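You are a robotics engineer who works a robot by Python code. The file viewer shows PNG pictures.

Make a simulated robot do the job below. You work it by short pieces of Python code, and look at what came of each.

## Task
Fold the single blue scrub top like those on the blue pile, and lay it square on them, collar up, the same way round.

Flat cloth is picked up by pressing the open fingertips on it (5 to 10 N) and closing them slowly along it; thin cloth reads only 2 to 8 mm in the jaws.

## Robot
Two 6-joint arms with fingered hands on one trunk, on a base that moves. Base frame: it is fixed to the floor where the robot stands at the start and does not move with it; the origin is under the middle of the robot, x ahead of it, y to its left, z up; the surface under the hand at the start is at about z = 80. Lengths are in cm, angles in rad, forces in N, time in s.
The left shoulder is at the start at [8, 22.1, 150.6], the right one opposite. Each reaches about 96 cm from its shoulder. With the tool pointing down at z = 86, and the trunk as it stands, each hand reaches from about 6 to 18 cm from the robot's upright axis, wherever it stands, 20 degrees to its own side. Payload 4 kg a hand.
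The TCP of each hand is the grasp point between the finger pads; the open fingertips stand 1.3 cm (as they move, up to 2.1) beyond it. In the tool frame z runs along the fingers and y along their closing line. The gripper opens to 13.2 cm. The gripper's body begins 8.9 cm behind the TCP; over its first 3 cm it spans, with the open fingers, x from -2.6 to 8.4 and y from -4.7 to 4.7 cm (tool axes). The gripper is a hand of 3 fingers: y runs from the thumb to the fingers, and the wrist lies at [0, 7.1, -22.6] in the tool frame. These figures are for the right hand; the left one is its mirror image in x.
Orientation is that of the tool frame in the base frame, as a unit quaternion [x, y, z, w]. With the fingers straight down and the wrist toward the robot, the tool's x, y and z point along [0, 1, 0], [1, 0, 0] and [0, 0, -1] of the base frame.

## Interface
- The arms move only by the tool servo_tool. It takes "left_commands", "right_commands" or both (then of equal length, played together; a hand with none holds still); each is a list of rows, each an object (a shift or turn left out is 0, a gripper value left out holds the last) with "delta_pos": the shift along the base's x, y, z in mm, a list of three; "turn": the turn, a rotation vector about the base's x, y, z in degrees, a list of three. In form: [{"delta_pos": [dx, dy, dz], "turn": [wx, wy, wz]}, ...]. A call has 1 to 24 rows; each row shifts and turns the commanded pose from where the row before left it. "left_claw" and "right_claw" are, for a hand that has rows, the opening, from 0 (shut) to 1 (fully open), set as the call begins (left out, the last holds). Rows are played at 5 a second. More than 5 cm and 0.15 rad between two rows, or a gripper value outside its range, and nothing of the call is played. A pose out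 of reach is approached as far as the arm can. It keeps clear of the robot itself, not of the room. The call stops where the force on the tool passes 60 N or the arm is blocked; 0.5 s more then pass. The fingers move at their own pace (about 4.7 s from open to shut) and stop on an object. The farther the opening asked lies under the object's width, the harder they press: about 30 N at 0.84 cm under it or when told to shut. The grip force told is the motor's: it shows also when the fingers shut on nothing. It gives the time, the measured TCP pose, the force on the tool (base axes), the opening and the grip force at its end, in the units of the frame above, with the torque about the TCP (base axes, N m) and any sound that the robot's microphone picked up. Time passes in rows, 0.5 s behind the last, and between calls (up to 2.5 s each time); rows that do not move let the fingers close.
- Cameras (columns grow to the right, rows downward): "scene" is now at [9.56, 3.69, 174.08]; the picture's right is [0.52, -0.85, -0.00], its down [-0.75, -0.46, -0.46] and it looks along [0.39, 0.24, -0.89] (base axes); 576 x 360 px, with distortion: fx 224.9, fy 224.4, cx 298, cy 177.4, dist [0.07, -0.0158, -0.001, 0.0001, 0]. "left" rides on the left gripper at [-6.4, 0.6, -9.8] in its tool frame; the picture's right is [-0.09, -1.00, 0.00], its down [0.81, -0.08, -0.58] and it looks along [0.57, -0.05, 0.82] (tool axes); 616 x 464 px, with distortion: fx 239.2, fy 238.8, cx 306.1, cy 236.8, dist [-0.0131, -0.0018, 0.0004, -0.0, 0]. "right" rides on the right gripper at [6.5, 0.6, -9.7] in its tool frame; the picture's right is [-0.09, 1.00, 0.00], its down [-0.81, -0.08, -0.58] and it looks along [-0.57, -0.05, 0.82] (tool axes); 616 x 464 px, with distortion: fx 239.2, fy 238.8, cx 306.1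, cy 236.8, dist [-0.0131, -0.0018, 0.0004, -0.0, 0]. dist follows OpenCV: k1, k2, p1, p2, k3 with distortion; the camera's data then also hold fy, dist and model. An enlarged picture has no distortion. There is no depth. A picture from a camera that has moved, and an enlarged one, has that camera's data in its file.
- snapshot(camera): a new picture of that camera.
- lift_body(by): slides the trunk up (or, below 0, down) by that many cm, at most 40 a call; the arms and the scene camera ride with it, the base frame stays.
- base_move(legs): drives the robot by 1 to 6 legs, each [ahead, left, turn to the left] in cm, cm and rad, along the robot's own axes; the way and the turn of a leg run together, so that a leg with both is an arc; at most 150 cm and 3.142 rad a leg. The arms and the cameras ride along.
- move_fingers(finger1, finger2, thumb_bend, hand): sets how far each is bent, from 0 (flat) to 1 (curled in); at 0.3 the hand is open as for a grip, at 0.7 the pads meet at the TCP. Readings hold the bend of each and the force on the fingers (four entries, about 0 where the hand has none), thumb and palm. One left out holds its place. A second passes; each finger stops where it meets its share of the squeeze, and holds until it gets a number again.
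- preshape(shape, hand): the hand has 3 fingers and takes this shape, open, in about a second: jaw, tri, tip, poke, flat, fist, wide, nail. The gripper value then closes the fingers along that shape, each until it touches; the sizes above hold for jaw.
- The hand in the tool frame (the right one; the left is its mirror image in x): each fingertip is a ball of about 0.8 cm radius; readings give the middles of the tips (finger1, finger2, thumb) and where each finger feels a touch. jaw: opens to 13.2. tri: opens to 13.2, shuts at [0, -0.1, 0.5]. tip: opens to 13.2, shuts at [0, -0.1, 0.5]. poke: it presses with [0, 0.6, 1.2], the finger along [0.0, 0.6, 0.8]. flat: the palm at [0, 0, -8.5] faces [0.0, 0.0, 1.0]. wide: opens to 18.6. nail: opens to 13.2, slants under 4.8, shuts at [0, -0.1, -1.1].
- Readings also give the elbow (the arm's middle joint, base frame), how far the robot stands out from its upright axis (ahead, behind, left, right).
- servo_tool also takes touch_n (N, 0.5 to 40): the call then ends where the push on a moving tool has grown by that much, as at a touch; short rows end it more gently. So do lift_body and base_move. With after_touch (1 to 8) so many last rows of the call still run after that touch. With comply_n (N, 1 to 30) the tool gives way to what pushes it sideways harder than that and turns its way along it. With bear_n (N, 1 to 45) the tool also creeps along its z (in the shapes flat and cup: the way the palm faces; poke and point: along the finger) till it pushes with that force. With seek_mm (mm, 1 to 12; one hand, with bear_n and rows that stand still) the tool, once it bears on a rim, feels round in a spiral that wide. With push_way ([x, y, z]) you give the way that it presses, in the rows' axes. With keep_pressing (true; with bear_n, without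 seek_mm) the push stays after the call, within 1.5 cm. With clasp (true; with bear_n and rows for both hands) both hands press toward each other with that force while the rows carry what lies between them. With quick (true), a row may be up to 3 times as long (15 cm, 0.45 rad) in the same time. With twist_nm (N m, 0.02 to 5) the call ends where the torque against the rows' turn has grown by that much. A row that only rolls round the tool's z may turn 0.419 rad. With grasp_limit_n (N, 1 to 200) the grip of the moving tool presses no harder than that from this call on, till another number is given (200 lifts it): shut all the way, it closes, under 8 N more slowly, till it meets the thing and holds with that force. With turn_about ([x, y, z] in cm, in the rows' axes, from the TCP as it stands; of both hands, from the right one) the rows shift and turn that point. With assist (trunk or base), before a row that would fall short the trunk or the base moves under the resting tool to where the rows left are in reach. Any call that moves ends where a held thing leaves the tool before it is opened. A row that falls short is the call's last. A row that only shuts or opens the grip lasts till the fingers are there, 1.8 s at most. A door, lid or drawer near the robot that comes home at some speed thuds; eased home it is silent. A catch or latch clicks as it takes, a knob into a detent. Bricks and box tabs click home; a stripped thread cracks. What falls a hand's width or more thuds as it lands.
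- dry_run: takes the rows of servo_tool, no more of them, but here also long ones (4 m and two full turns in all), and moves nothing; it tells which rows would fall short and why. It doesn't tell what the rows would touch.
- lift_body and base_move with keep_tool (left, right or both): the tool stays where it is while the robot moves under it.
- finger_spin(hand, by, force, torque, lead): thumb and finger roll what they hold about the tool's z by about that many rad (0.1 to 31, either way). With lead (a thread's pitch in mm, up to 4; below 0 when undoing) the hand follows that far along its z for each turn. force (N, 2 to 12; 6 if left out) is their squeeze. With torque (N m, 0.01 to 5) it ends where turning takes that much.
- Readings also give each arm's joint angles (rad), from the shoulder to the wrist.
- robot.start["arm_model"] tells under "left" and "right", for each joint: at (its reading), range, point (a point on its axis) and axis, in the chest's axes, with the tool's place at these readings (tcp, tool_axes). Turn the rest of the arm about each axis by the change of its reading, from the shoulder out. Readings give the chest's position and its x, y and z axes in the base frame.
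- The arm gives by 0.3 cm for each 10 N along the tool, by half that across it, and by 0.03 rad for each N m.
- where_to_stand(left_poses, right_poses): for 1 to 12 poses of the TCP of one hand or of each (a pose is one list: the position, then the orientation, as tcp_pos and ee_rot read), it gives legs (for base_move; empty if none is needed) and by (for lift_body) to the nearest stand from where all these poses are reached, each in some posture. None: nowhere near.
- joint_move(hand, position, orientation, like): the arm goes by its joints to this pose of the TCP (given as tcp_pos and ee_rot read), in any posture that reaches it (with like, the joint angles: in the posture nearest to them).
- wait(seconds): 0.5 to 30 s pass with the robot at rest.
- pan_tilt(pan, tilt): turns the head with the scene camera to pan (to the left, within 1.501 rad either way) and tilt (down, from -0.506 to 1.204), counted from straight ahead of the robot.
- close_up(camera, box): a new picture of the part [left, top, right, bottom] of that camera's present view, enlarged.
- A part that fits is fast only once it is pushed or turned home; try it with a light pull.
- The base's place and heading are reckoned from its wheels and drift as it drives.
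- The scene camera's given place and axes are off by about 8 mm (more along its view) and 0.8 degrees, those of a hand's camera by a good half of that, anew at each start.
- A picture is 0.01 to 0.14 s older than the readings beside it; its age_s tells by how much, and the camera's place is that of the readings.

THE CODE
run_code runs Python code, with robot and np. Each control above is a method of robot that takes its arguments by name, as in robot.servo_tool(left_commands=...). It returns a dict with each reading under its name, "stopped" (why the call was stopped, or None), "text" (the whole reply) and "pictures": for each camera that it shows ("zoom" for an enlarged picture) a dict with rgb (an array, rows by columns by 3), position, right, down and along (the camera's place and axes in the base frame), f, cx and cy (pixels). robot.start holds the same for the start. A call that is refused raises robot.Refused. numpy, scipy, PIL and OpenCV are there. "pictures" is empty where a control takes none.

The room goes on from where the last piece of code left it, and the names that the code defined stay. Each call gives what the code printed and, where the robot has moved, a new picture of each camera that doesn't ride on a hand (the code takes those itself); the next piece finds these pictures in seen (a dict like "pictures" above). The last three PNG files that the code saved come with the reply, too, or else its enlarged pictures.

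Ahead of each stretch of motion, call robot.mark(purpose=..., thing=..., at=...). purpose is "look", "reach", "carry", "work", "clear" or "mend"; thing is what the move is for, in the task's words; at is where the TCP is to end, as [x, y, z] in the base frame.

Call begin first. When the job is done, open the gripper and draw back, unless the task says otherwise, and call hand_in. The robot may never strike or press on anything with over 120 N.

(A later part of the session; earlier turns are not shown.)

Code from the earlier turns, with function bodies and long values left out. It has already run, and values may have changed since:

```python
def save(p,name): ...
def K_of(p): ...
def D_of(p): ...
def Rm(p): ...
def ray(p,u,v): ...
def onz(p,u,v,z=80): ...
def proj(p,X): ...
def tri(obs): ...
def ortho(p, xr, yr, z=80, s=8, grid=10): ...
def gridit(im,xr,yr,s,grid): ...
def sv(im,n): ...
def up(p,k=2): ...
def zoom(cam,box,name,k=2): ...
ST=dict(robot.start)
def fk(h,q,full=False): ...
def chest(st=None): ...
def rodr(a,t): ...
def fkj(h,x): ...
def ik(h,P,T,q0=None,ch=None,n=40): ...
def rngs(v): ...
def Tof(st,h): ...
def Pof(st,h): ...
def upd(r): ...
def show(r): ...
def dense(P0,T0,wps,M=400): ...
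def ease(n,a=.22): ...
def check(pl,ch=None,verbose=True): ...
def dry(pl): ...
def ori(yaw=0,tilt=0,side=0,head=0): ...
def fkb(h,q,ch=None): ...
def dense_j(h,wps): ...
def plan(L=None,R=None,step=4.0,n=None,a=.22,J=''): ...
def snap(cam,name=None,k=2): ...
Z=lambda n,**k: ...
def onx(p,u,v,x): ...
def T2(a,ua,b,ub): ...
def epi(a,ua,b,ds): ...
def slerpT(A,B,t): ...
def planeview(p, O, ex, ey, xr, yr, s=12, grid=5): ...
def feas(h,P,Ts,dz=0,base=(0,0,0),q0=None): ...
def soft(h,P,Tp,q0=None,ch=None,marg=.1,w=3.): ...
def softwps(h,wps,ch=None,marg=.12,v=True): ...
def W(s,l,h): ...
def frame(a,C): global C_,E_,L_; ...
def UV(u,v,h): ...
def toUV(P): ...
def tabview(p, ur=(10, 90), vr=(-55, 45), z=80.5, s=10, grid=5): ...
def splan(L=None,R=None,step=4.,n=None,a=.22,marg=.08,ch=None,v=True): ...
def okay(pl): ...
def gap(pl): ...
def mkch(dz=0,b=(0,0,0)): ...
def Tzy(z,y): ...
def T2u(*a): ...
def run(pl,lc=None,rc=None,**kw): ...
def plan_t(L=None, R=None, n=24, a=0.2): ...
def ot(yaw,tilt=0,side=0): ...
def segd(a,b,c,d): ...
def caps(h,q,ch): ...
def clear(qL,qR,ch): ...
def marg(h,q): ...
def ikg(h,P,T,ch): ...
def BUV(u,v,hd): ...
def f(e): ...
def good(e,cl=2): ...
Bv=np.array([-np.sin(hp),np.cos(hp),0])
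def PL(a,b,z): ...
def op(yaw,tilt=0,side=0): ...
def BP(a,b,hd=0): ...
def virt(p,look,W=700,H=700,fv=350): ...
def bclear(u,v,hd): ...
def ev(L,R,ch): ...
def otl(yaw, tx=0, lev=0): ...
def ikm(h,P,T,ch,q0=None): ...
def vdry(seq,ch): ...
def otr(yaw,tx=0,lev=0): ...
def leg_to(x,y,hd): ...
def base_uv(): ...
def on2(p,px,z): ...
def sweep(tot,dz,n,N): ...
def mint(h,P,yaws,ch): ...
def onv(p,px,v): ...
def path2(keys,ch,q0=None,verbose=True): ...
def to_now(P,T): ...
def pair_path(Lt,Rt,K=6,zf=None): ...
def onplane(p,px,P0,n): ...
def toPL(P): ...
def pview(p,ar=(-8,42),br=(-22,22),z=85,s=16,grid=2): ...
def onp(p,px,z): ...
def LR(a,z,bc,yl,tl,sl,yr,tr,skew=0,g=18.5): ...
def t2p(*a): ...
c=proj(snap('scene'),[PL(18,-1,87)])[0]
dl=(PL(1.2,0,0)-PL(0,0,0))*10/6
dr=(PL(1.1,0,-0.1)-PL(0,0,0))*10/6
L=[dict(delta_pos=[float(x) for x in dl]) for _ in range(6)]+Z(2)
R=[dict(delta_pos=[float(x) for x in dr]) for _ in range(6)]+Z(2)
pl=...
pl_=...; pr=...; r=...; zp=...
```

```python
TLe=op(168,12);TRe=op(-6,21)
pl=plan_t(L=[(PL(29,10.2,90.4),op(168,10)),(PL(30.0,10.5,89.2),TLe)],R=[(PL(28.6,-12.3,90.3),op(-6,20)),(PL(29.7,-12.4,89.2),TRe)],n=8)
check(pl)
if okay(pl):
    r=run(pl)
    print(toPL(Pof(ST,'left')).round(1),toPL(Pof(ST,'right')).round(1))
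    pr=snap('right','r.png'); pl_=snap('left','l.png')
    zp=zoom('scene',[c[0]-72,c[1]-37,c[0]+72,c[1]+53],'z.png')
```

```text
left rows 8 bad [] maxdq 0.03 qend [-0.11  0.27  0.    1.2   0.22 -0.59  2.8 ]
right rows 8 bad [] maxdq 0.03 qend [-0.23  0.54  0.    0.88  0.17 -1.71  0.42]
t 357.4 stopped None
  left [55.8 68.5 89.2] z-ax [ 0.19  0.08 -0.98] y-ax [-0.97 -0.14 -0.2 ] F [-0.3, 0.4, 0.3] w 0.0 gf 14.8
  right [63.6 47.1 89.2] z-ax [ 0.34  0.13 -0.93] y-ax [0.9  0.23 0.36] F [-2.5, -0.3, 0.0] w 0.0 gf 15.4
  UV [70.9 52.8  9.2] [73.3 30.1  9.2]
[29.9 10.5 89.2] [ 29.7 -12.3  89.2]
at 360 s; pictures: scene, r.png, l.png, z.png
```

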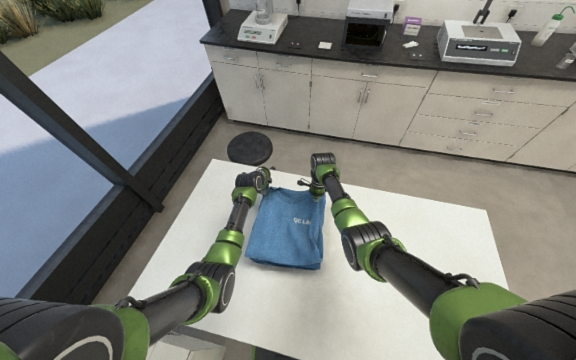

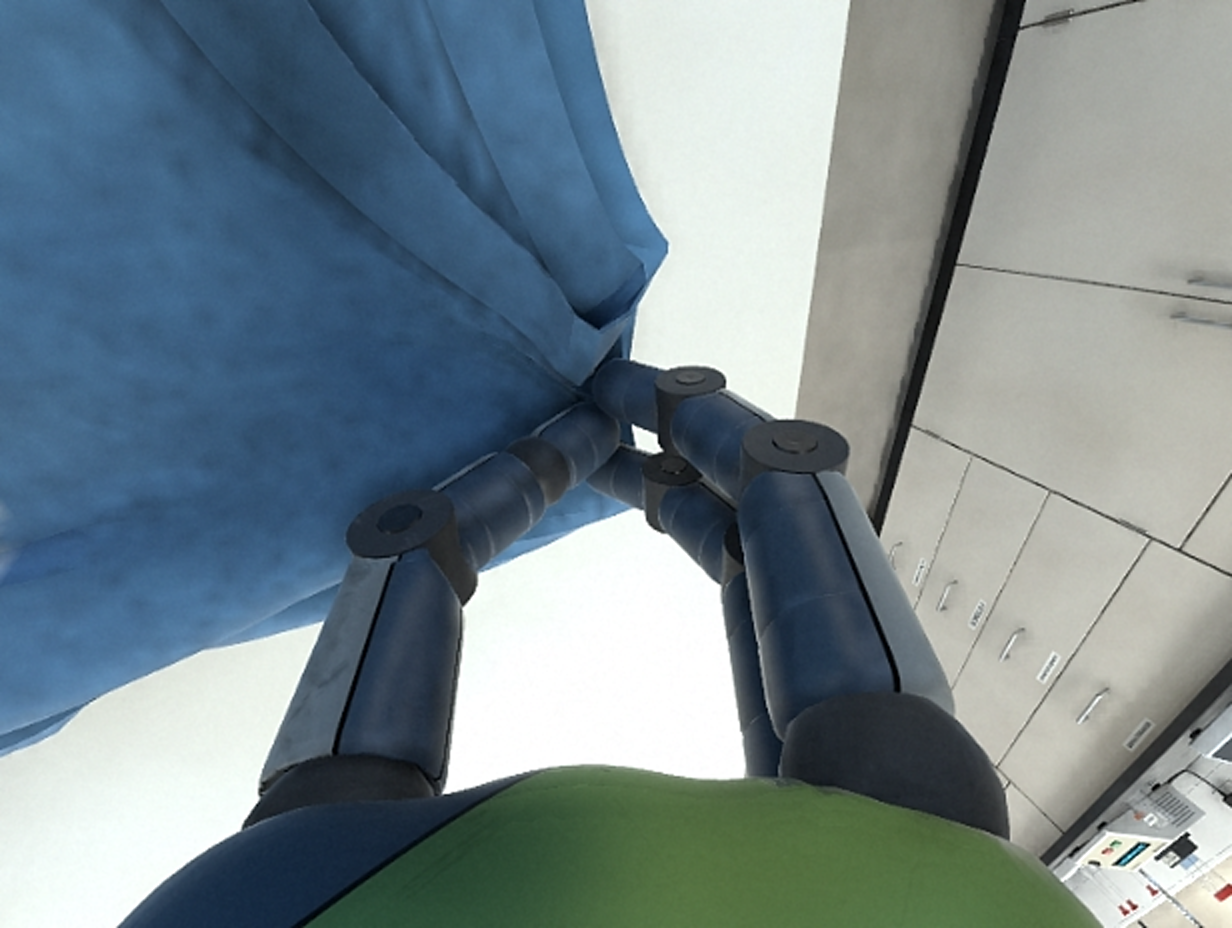

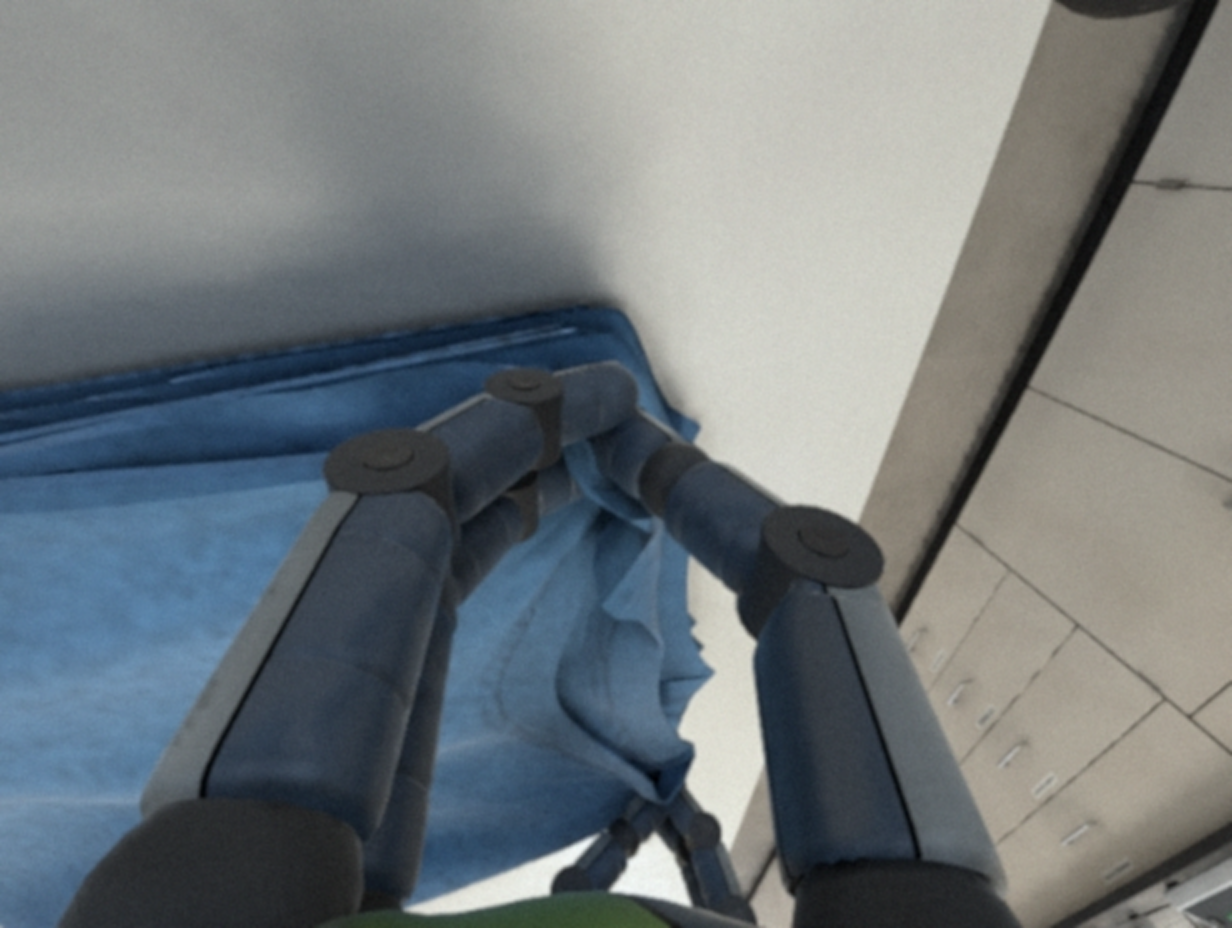

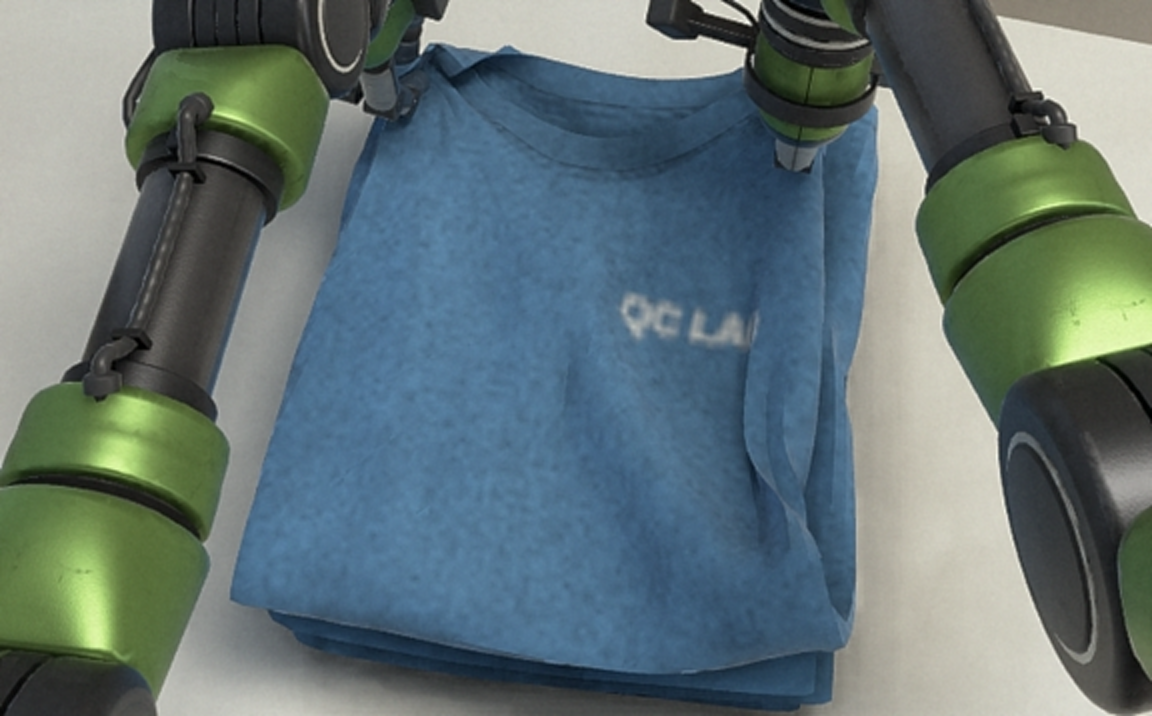

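```python
robot.mark(purpose='clear',thing='folded blue scrub top',at=[float(x) for x in PL(29,12,95)])
dl=(PL(0.7,0.2,0.7)-PL(0,0,0))*10/7; dr=(PL(0.4,-0.2,0.8)-PL(0,0,0))*10/7
L=[dict(delta_pos=[float(x) for x in dl]) for _ in range(7)]
R=[dict(delta_pos=[float(x) for x in dr]) for _ in range(7)]
r=robot.servo_tool(left_commands=L,right_commands=R,left_claw=.3,right_claw=.3);show(r)
pl=plan_t(L=[(PL(30.6,10.9,92.5),TLe),(PL(29,12,95.5),TLe)],R=[(PL(30,-12.7,92.5),op(-6,23)),(PL(28,-13.5,95.5),op(-6,26))],n=6)
check(pl)
if okay(pl):
    r=run(pl)
    pr=snap('right','r.png'); pl_=snap('left','l.png')
    zp=zoom('scene',[c[0]-72,c[1]-37,c[0]+72,c[1]+53],'z.png')
```

```text
t 362.5 stopped None
  left [56.4 69.  89.9] z-ax [ 0.19  0.08 -0.98] y-ax [-0.97 -0.14 -0.2 ] F [0.4, 0.8, -0.9] w 4.03 gf 0.1
  right [64.1 47.  89.9] z-ax [ 0.34  0.13 -0.93] y-ax [0.9  0.23 0.36] F [-1.5, -0.2, -0.9] w 3.98 gf 0.1
left rows 6 bad [] maxdq 0.06 qend [-0.08  0.22  0.    1.46  0.21 -0.8   2.82]
right rows 6 bad [] maxdq 0.09 qend [-0.24  0.38  0.    1.31  0.15 -1.9   0.46]
t 364.5 stopped None
  left [54.4 69.6 95.5] z-ax [ 0.19  0.07 -0.98] y-ax [-0.97 -0.14 -0.2 ] F [0.6, 1.1, -0.7] w 4.03 gf 0.1
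  right [62.4 45.4 95.5] z-ax [ 0.41  0.16 -0.9 ] y-ax [0.87 0.22 0.43] F [-1.5, -0.8, -1.4] w 3.98 gf 0.1
  UV [69.8 54.2 15.5] [71.7 28.7 15.5]
at 364 s; pictures: scene, r.png, l.png, z.png
```

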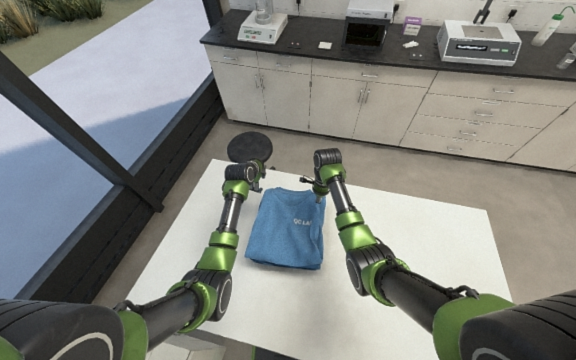

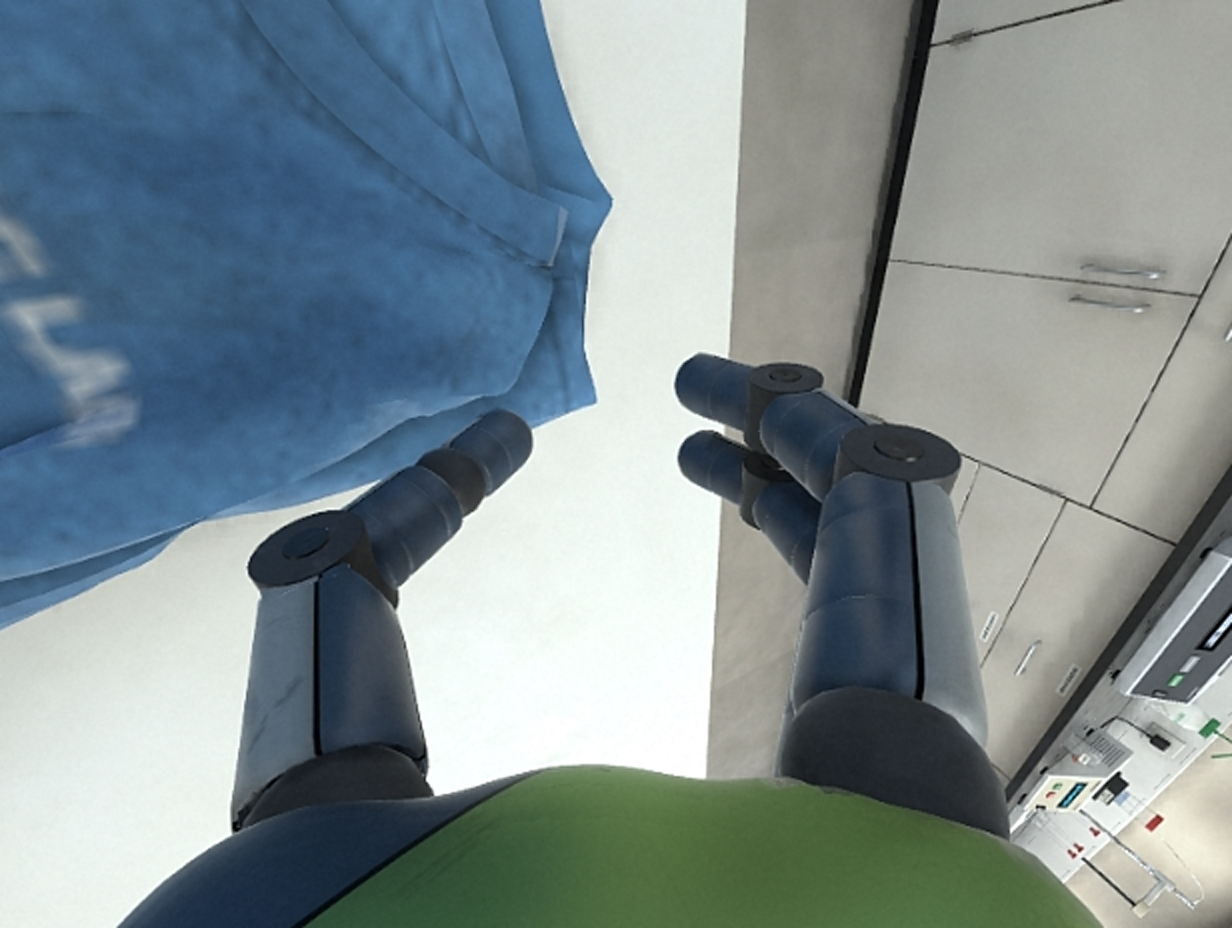

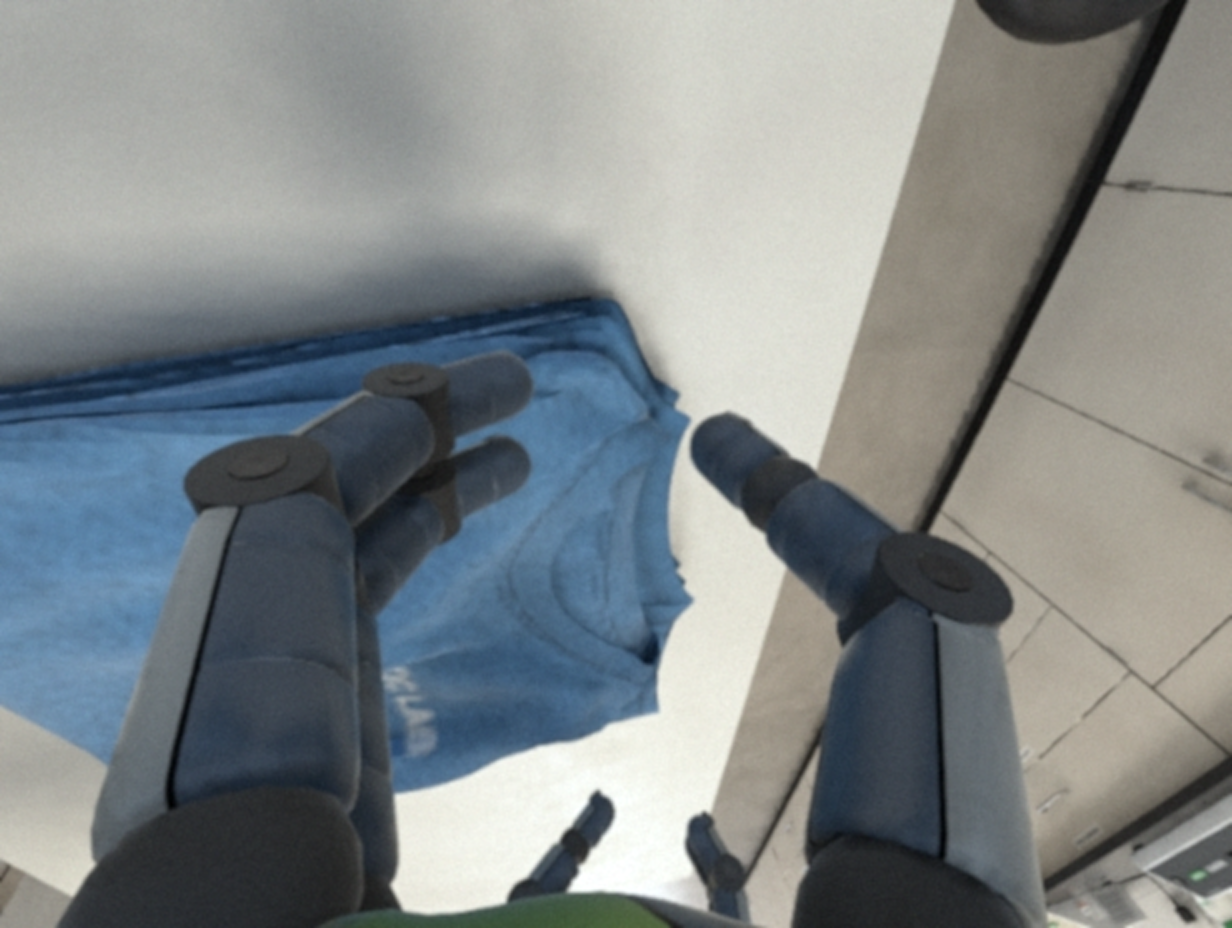

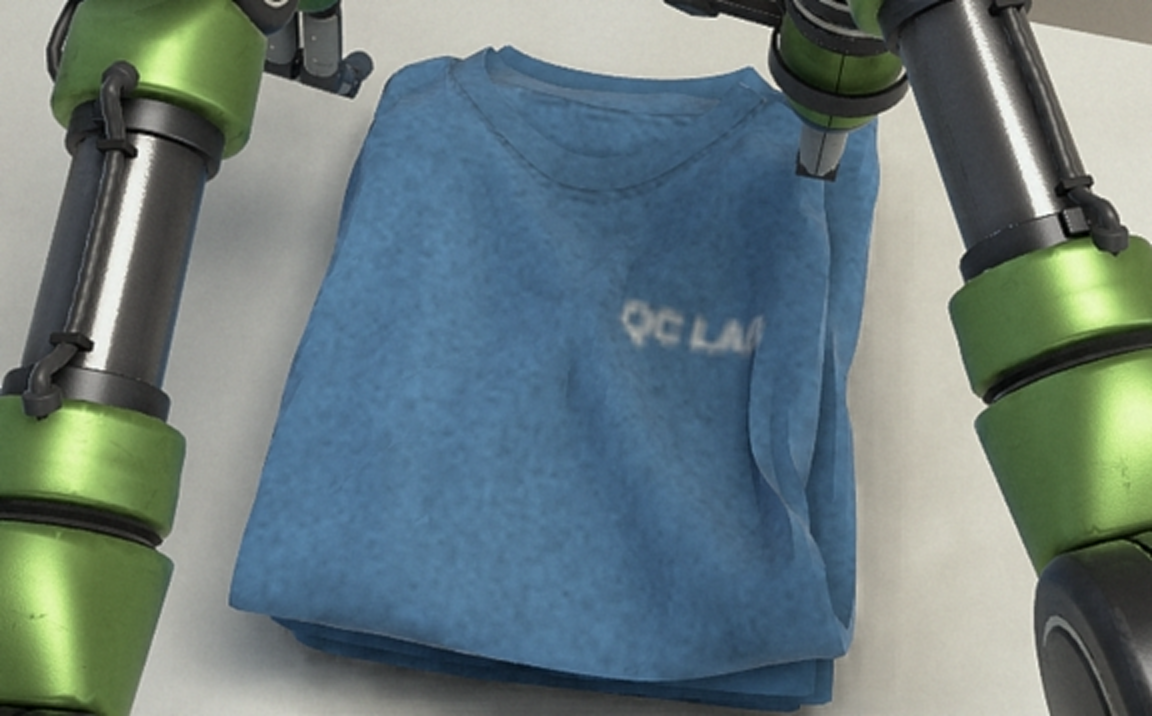

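```python
sv(pview(zp,z=87.5),'p.png')
z2=zoom('scene',[c[0]+5,c[1]-8,c[0]+45,c[1]+50],'z2.png')
print('logoQ',t2p(zp,(632,318),pl_,(395,678)),'B',t2p(zp,(755,335),pr,(105,420)),'L',t2p(zp,(695,340),pr,(20,320)))
print('neck',t2p(zp,(600,191),pl_,(510,580)))
print('shR',onp(pr,(515,385),87.8),onp(pr,(552,268),87.8),'hem',onp(pr,(595,403),86.8))
print('fold',[tuple(map(float,onp(zp,p,87))) for p in[(230,603),(400,642),(560,668),(700,680),(848,655)]])
```

```text
logoQ (array([16.6, -3.9, 88.2]), 0.06) B (array([ 16.5, -10.4,  87.9]), 0.06) L (array([16.2, -7.4, 87.3]), 0.22)
neck (array([24.2, -0.8, 86.5]), 0.69)
shR [ 27.6 -13.8] [ 30.1 -10.3] hem [ 30.7 -16.2]
fold [(0.4, 14.0), (-0.6, 5.5), (-1.0, -2.3), (-0.9, -9.0), (0.9, -15.9)]
at 364 s; pictures: p.png, z2.png
```

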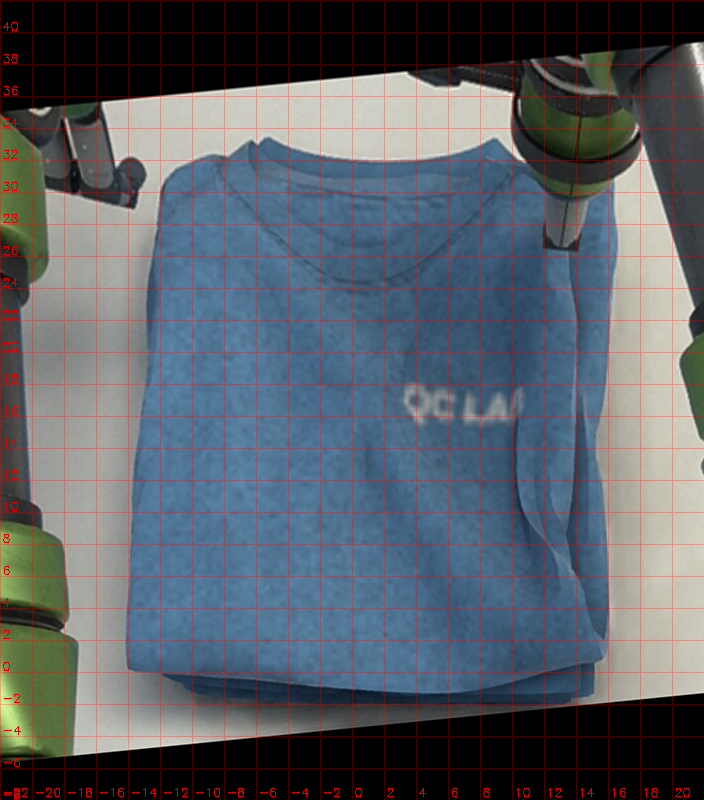

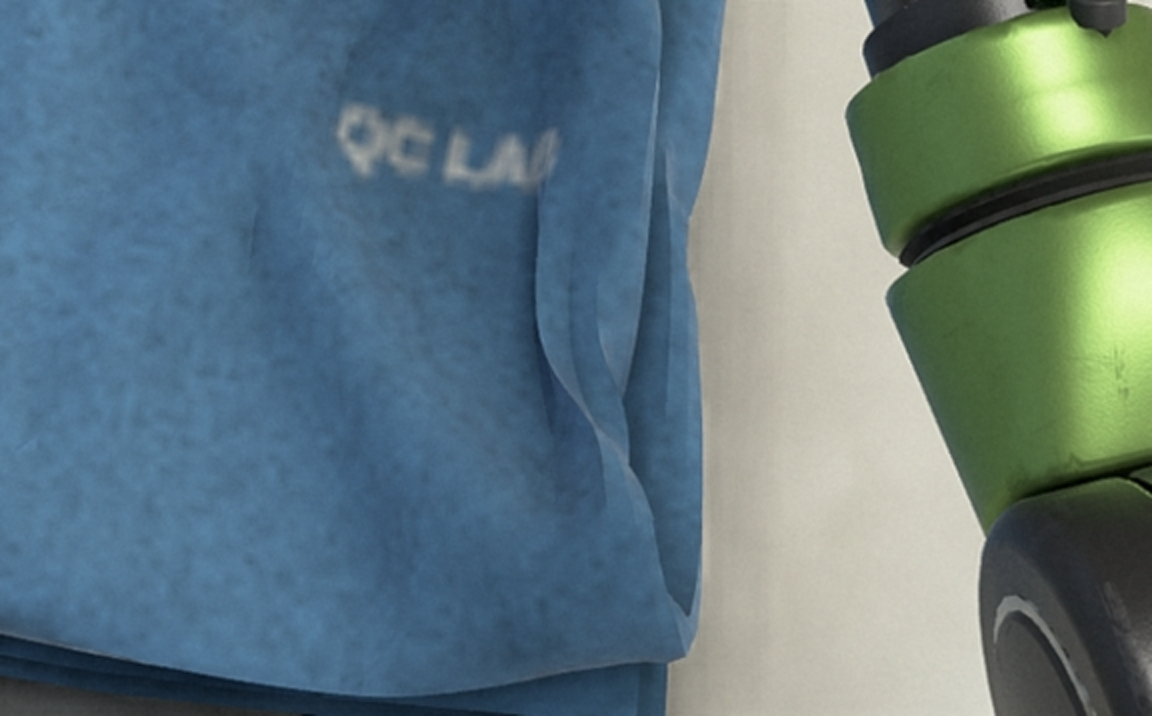

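```python
q0=np.array(ST['right_joint angles'])
for P in[PL(12,-6,93),PL(12,-7,89),PL(12,-15,89),PL(11,-18,91)]:
    for y,t,s in[(-6,0,0),(-6,5,0),(-6,10,0),(-6,15,0),(-6,5,15),(-6,5,-15)]:
        q,E=ik('right',P,op(y,t,s),q0=q0);print(toPL(P).round(0),y,t,s,q.round(2),round(E,2))
print(robot.start['arm_model']['right'].keys() if isinstance(robot.start['arm_model']['right'],dict) else robot.start['arm_model']['right'])
print(op(-6,5,15)[:,2]@Bv)
```

```text
[12. -6. 93.] -6 0 0 [-0.43  0.27  0.    1.33  0.46 -2.01  0.8 ] 3.67
[12. -6. 93.] -6 5 0 [-0.45  0.23  0.    1.42  0.41 -2.01  0.79] 2.6
[12. -6. 93.] -6 10 0 [-0.46  0.2   0.    1.48  0.37 -2.01  0.78] 1.48
[12. -6. 93.] -6 15 0 [-0.48  0.17  0.    1.53  0.32 -2.01  0.77] 0.31
[12. -6. 93.] -6 5 15 [-0.33  0.17  0.    1.48  0.58 -2.01  0.62] 1.18
[12. -6. 93.] -6 5 -15 [-0.55  0.35  0.    1.2   0.25 -2.01  0.94] 3.9
[12. -7. 89.] -6 0 0 [-0.4   0.31  0.    1.18  0.43 -2.01  0.71] 1.47
[12. -7. 89.] -6 5 0 [-0.42  0.26  0.    1.28  0.39 -2.01  0.71] 0.49
[12. -7. 89.] -6 10 0 [-0.44  0.22  0.    1.36  0.35 -1.98  0.71] 0.0
[12. -7. 89.] -6 15 0 [-0.46  0.17  0.    1.43  0.3  -1.92  0.72] 0.0
[12. -7. 89.] -6 5 15 [-0.3   0.2   0.    1.35  0.55 -1.98  0.53] 0.0
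[12. -7. 89.] -6 5 -15 [-0.53  0.38  0.    1.07  0.24 -2.01  0.87] 1.34
[ 12. -15.  89.] -6 0 0 [-0.26  0.16  0.    1.36  0.34 -2.01  0.57] 3.51
[ 12. -15.  89.] -6 5 0 [-0.27  0.13  0.    1.44  0.31 -2.01  0.56] 2.28
[ 12. -15.  89.] -6 10 0 [-0.28  0.1   0.    1.5   0.28 -2.01  0.55] 1.0
[ 12. -15.  89.] -6 15 0 [-0.29  0.07  0.    1.56  0.25 -1.99  0.55] 0.0
[ 12. -15.  89.] -6 5 15 [-0.14  0.09  0.    1.46  0.47 -2.01  0.38] 1.5
[ 12. -15.  89.] -6 5 -15 [-0.4   0.2   0.    1.31  0.15 -2.01  0.73] 3.2
[ 11. -18.  91.] -6 0 0 [-0.21  0.05  0.    1.55  0.31 -2.01  0.54] 5.27
[ 11. -18.  91.] -6 5 0 [-0.22  0.02  0.    1.6   0.28 -2.01  0.52] 3.92
[ 11. -18.  91.] -6 10 0 [-0.23 -0.    0.    1.65  0.25 -2.01  0.51] 2.53
[ 11. -18.  91.] -6 15 0 [-0.24 -0.02  0.    1.69  0.23 -2.01  0.5 ] 1.13
[ 11. -18.  91.] -6 5 15 [-0.08 -0.    0.    1.61  0.45 -2.01  0.35] 3.21
[ 11. -18.  91.] -6 5 -15 [-0.35  0.07  0.    1.51  0.11 -2.01  0.69] 4.91
dict_keys(['at', 'range', 'point', 'axis', 'slides', 'tcp', 'tool_axes'])
0.2578341604962996
at 364 s; pictures: none, as the robot has not moved
```

```python
robot.mark(purpose='reach',thing='pleat on the folded blue scrub top',at=[float(x) for x in PL(12,-5.5,92.5)])
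TRp=op(-6,21);TLo=op(165,25)
pl=plan_t(L=[(PL(24,18,100),op(167,17)),(PL(10,30,105),TLo)],R=[(PL(21,-8.5,95),op(-6,25)),(PL(12,-5.5,92.5),TRp)],n=12)
check(pl)
if okay(pl):
    r=run(pl,lc=.8,rc=.12)
    pr2=snap('right','r.png'); pl2=snap('left','l.png')
    zp2=zoom('scene',[c[0]-72,c[1]-37,c[0]+72,c[1]+53],'z.png')
```

```text
left rows 12 bad [] maxdq 0.09 qend [ 0.59 -0.19  0.    2.11  0.85 -1.17  2.12]
right rows 12 bad [] maxdq 0.05 qend [-0.52  0.13  0.    1.58  0.26 -1.93  0.78]
t 367.4 stopped None
  left [ 30.1  79.7 105. ] z-ax [ 0.4   0.15 -0.9 ] y-ax [-0.91 -0.07 -0.41] F [1.3, 1.8, -1.1] w 10.61 gf 0.0
  right [44.7 47.2 92.5] z-ax [ 0.34  0.13 -0.93] y-ax [0.9  0.23 0.36] F [-1.6, -0.3, -1.0] w 1.43 gf 0.1
  UV [48.8 69.9 25. ] [54.9 34.8 12.5]
at 367 s; pictures: scene, r.png, l.png, z.png
```

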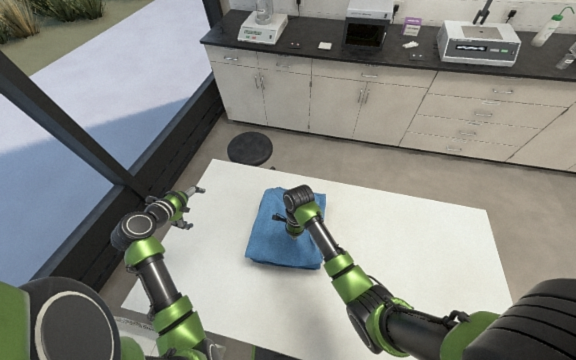

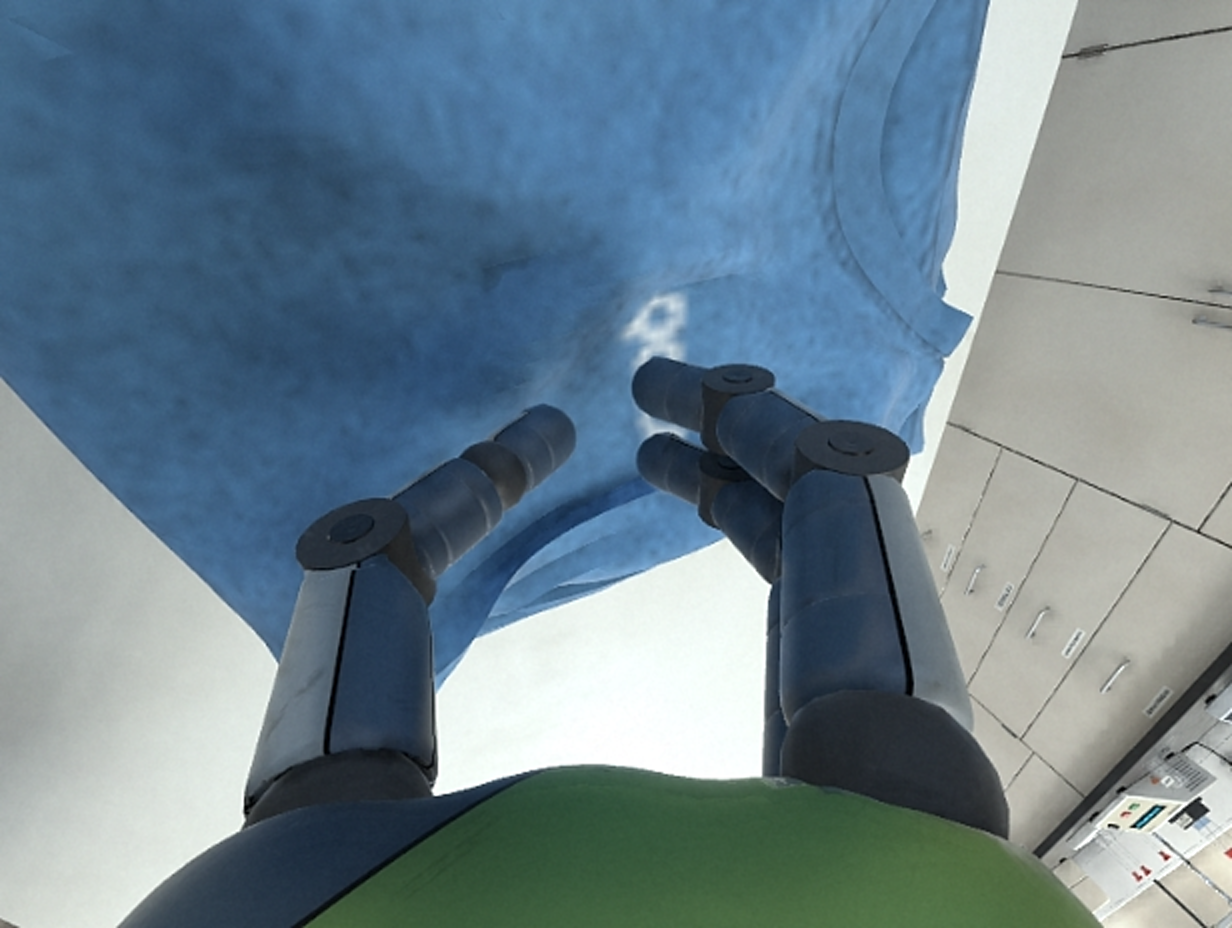

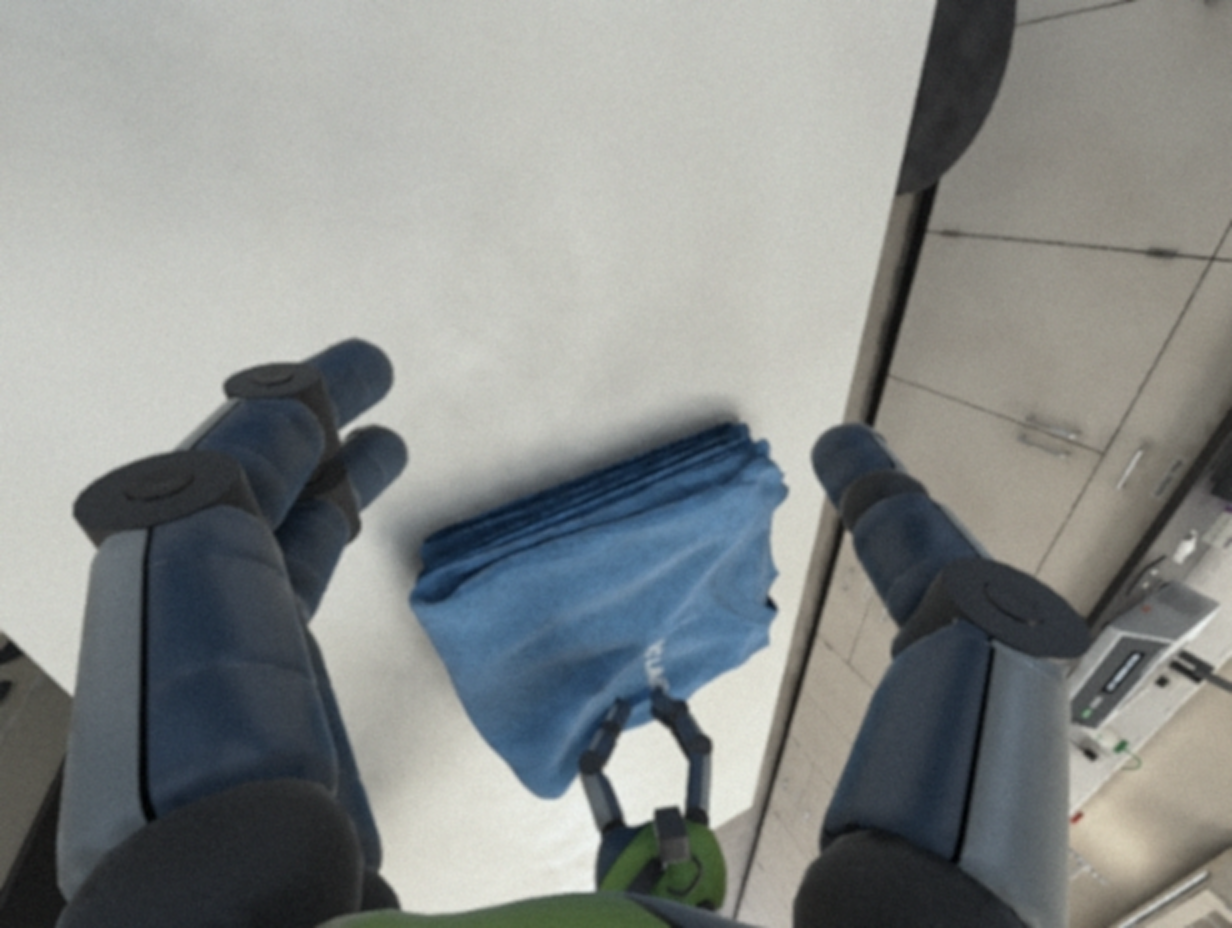

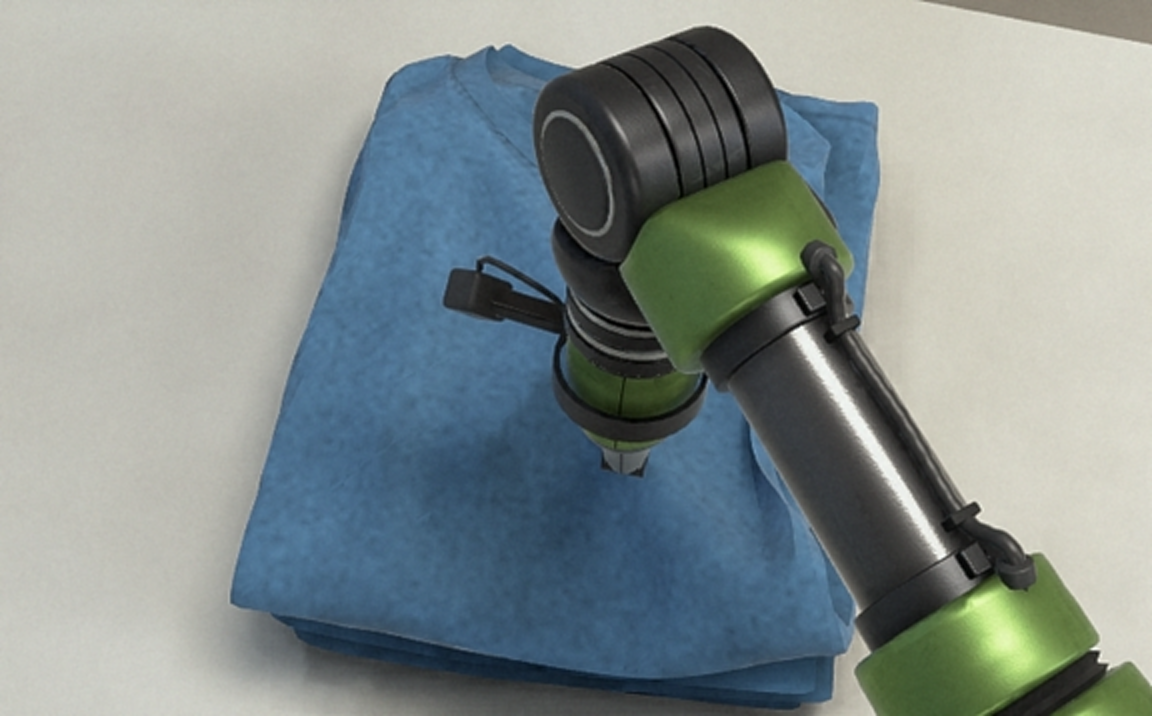

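```python
A1=np.array([(755,350),(750,400),(752,445),(770,480),(795,515),(810,545),(822,570),(828,610),(842,640),(848,655)],float)
B1=np.array([(650,495),(600,515),(555,540),(520,570),(495,605),(478,635),(455,665),(437,692)],float)
tt=np.linspace(0,len(A1)-1,120);Ai=np.c_[np.interp(tt,range(len(A1)),A1[:,0]),np.interp(tt,range(len(A1)),A1[:,1])]
for b in B1:
    res=[t2p(zp,tuple(a),pr2,tuple(b)) for a in Ai];i=int(np.argmin([x[1] for x in res]));print(b,Ai[i].round(0),res[i])
zl=zoom('left',[190,200,410,410],'zl.png')
```

```text
[650. 495.] [753. 373.] (array([ 14.2, -10.4,  88.2]), 0.01)
[600. 515.] [750. 409.] (array([ 12.2, -10.4,  88.2]), 0.03)
[555. 540.] [753. 446.] (array([ 10.3, -10.6,  88.2]), 0.0)
[520. 570.] [773. 484.] (array([  8.7, -11.8,  87.7]), 0.0)
[495. 605.] [793. 513.] (array([  7.3, -12.9,  87.8]), 0.0)
[478. 635.] [801. 527.] (array([  6.3, -13.2,  88.6]), 0.01)
[455. 665.] [812. 549.] (array([  5.1, -13.8,  89. ]), 0.01)
[437. 692.] [820. 566.] (array([  4.2, -14.2,  89.5]), 0.01)
at 367 s; pictures: zl.png
```

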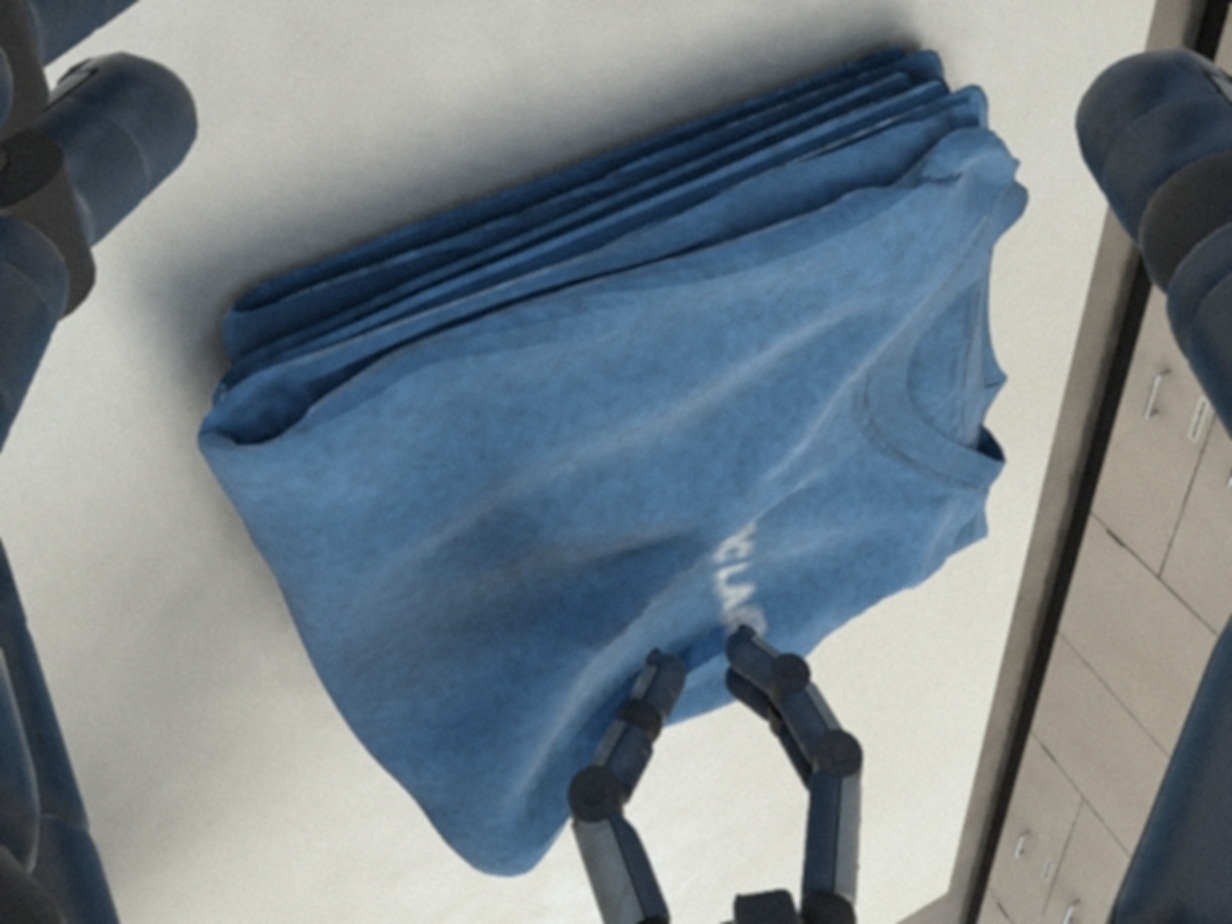

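```python
robot.mark(purpose='work',thing='pleat on the folded blue scrub top',at=[float(x) for x in PL(12.4,-13.2,89)])
Tq=op(-6,16)
pl=plan_t(R=[(PL(12.4,-7.2,89.6),op(-6,17)),(PL(12.4,-8.8,88.7),Tq),(PL(12.4,-12.8,88.7),Tq),(PL(12.3,-13.6,90.2),op(-6,19)),(PL(12,-14,93.5),op(-6,24))],n=16)
check(pl)
if okay(pl):
    r=run(pl)
    pr2=snap('right','r.png'); zl=zoom('left',[190,200,410,410],'zl.png')
    zp2=zoom('scene',[c[0]-72,c[1]-37,c[0]+72,c[1]+53],'z.png')
```

```text
right rows 16 bad [] maxdq 0.06 qend [-0.35 -0.01  0.    1.77  0.2  -1.97  0.6 ]
t 371.0 stopped None
  left [ 30.2  79.7 105.1] z-ax [ 0.4   0.15 -0.9 ] y-ax [-0.91 -0.07 -0.41] F [1.2, 1.3, -1.0] w 10.61 gf 0.1
  right [47.6 39.2 93.5] z-ax [ 0.38  0.15 -0.92] y-ax [0.89 0.22 0.4 ] F [-2.3, -0.8, -1.3] w 1.56 gf 0.1
  UV [48.8 69.9 25.1] [55.8 26.4 13.5]
at 371 s; pictures: scene, r.png, zl.png, z.png
```

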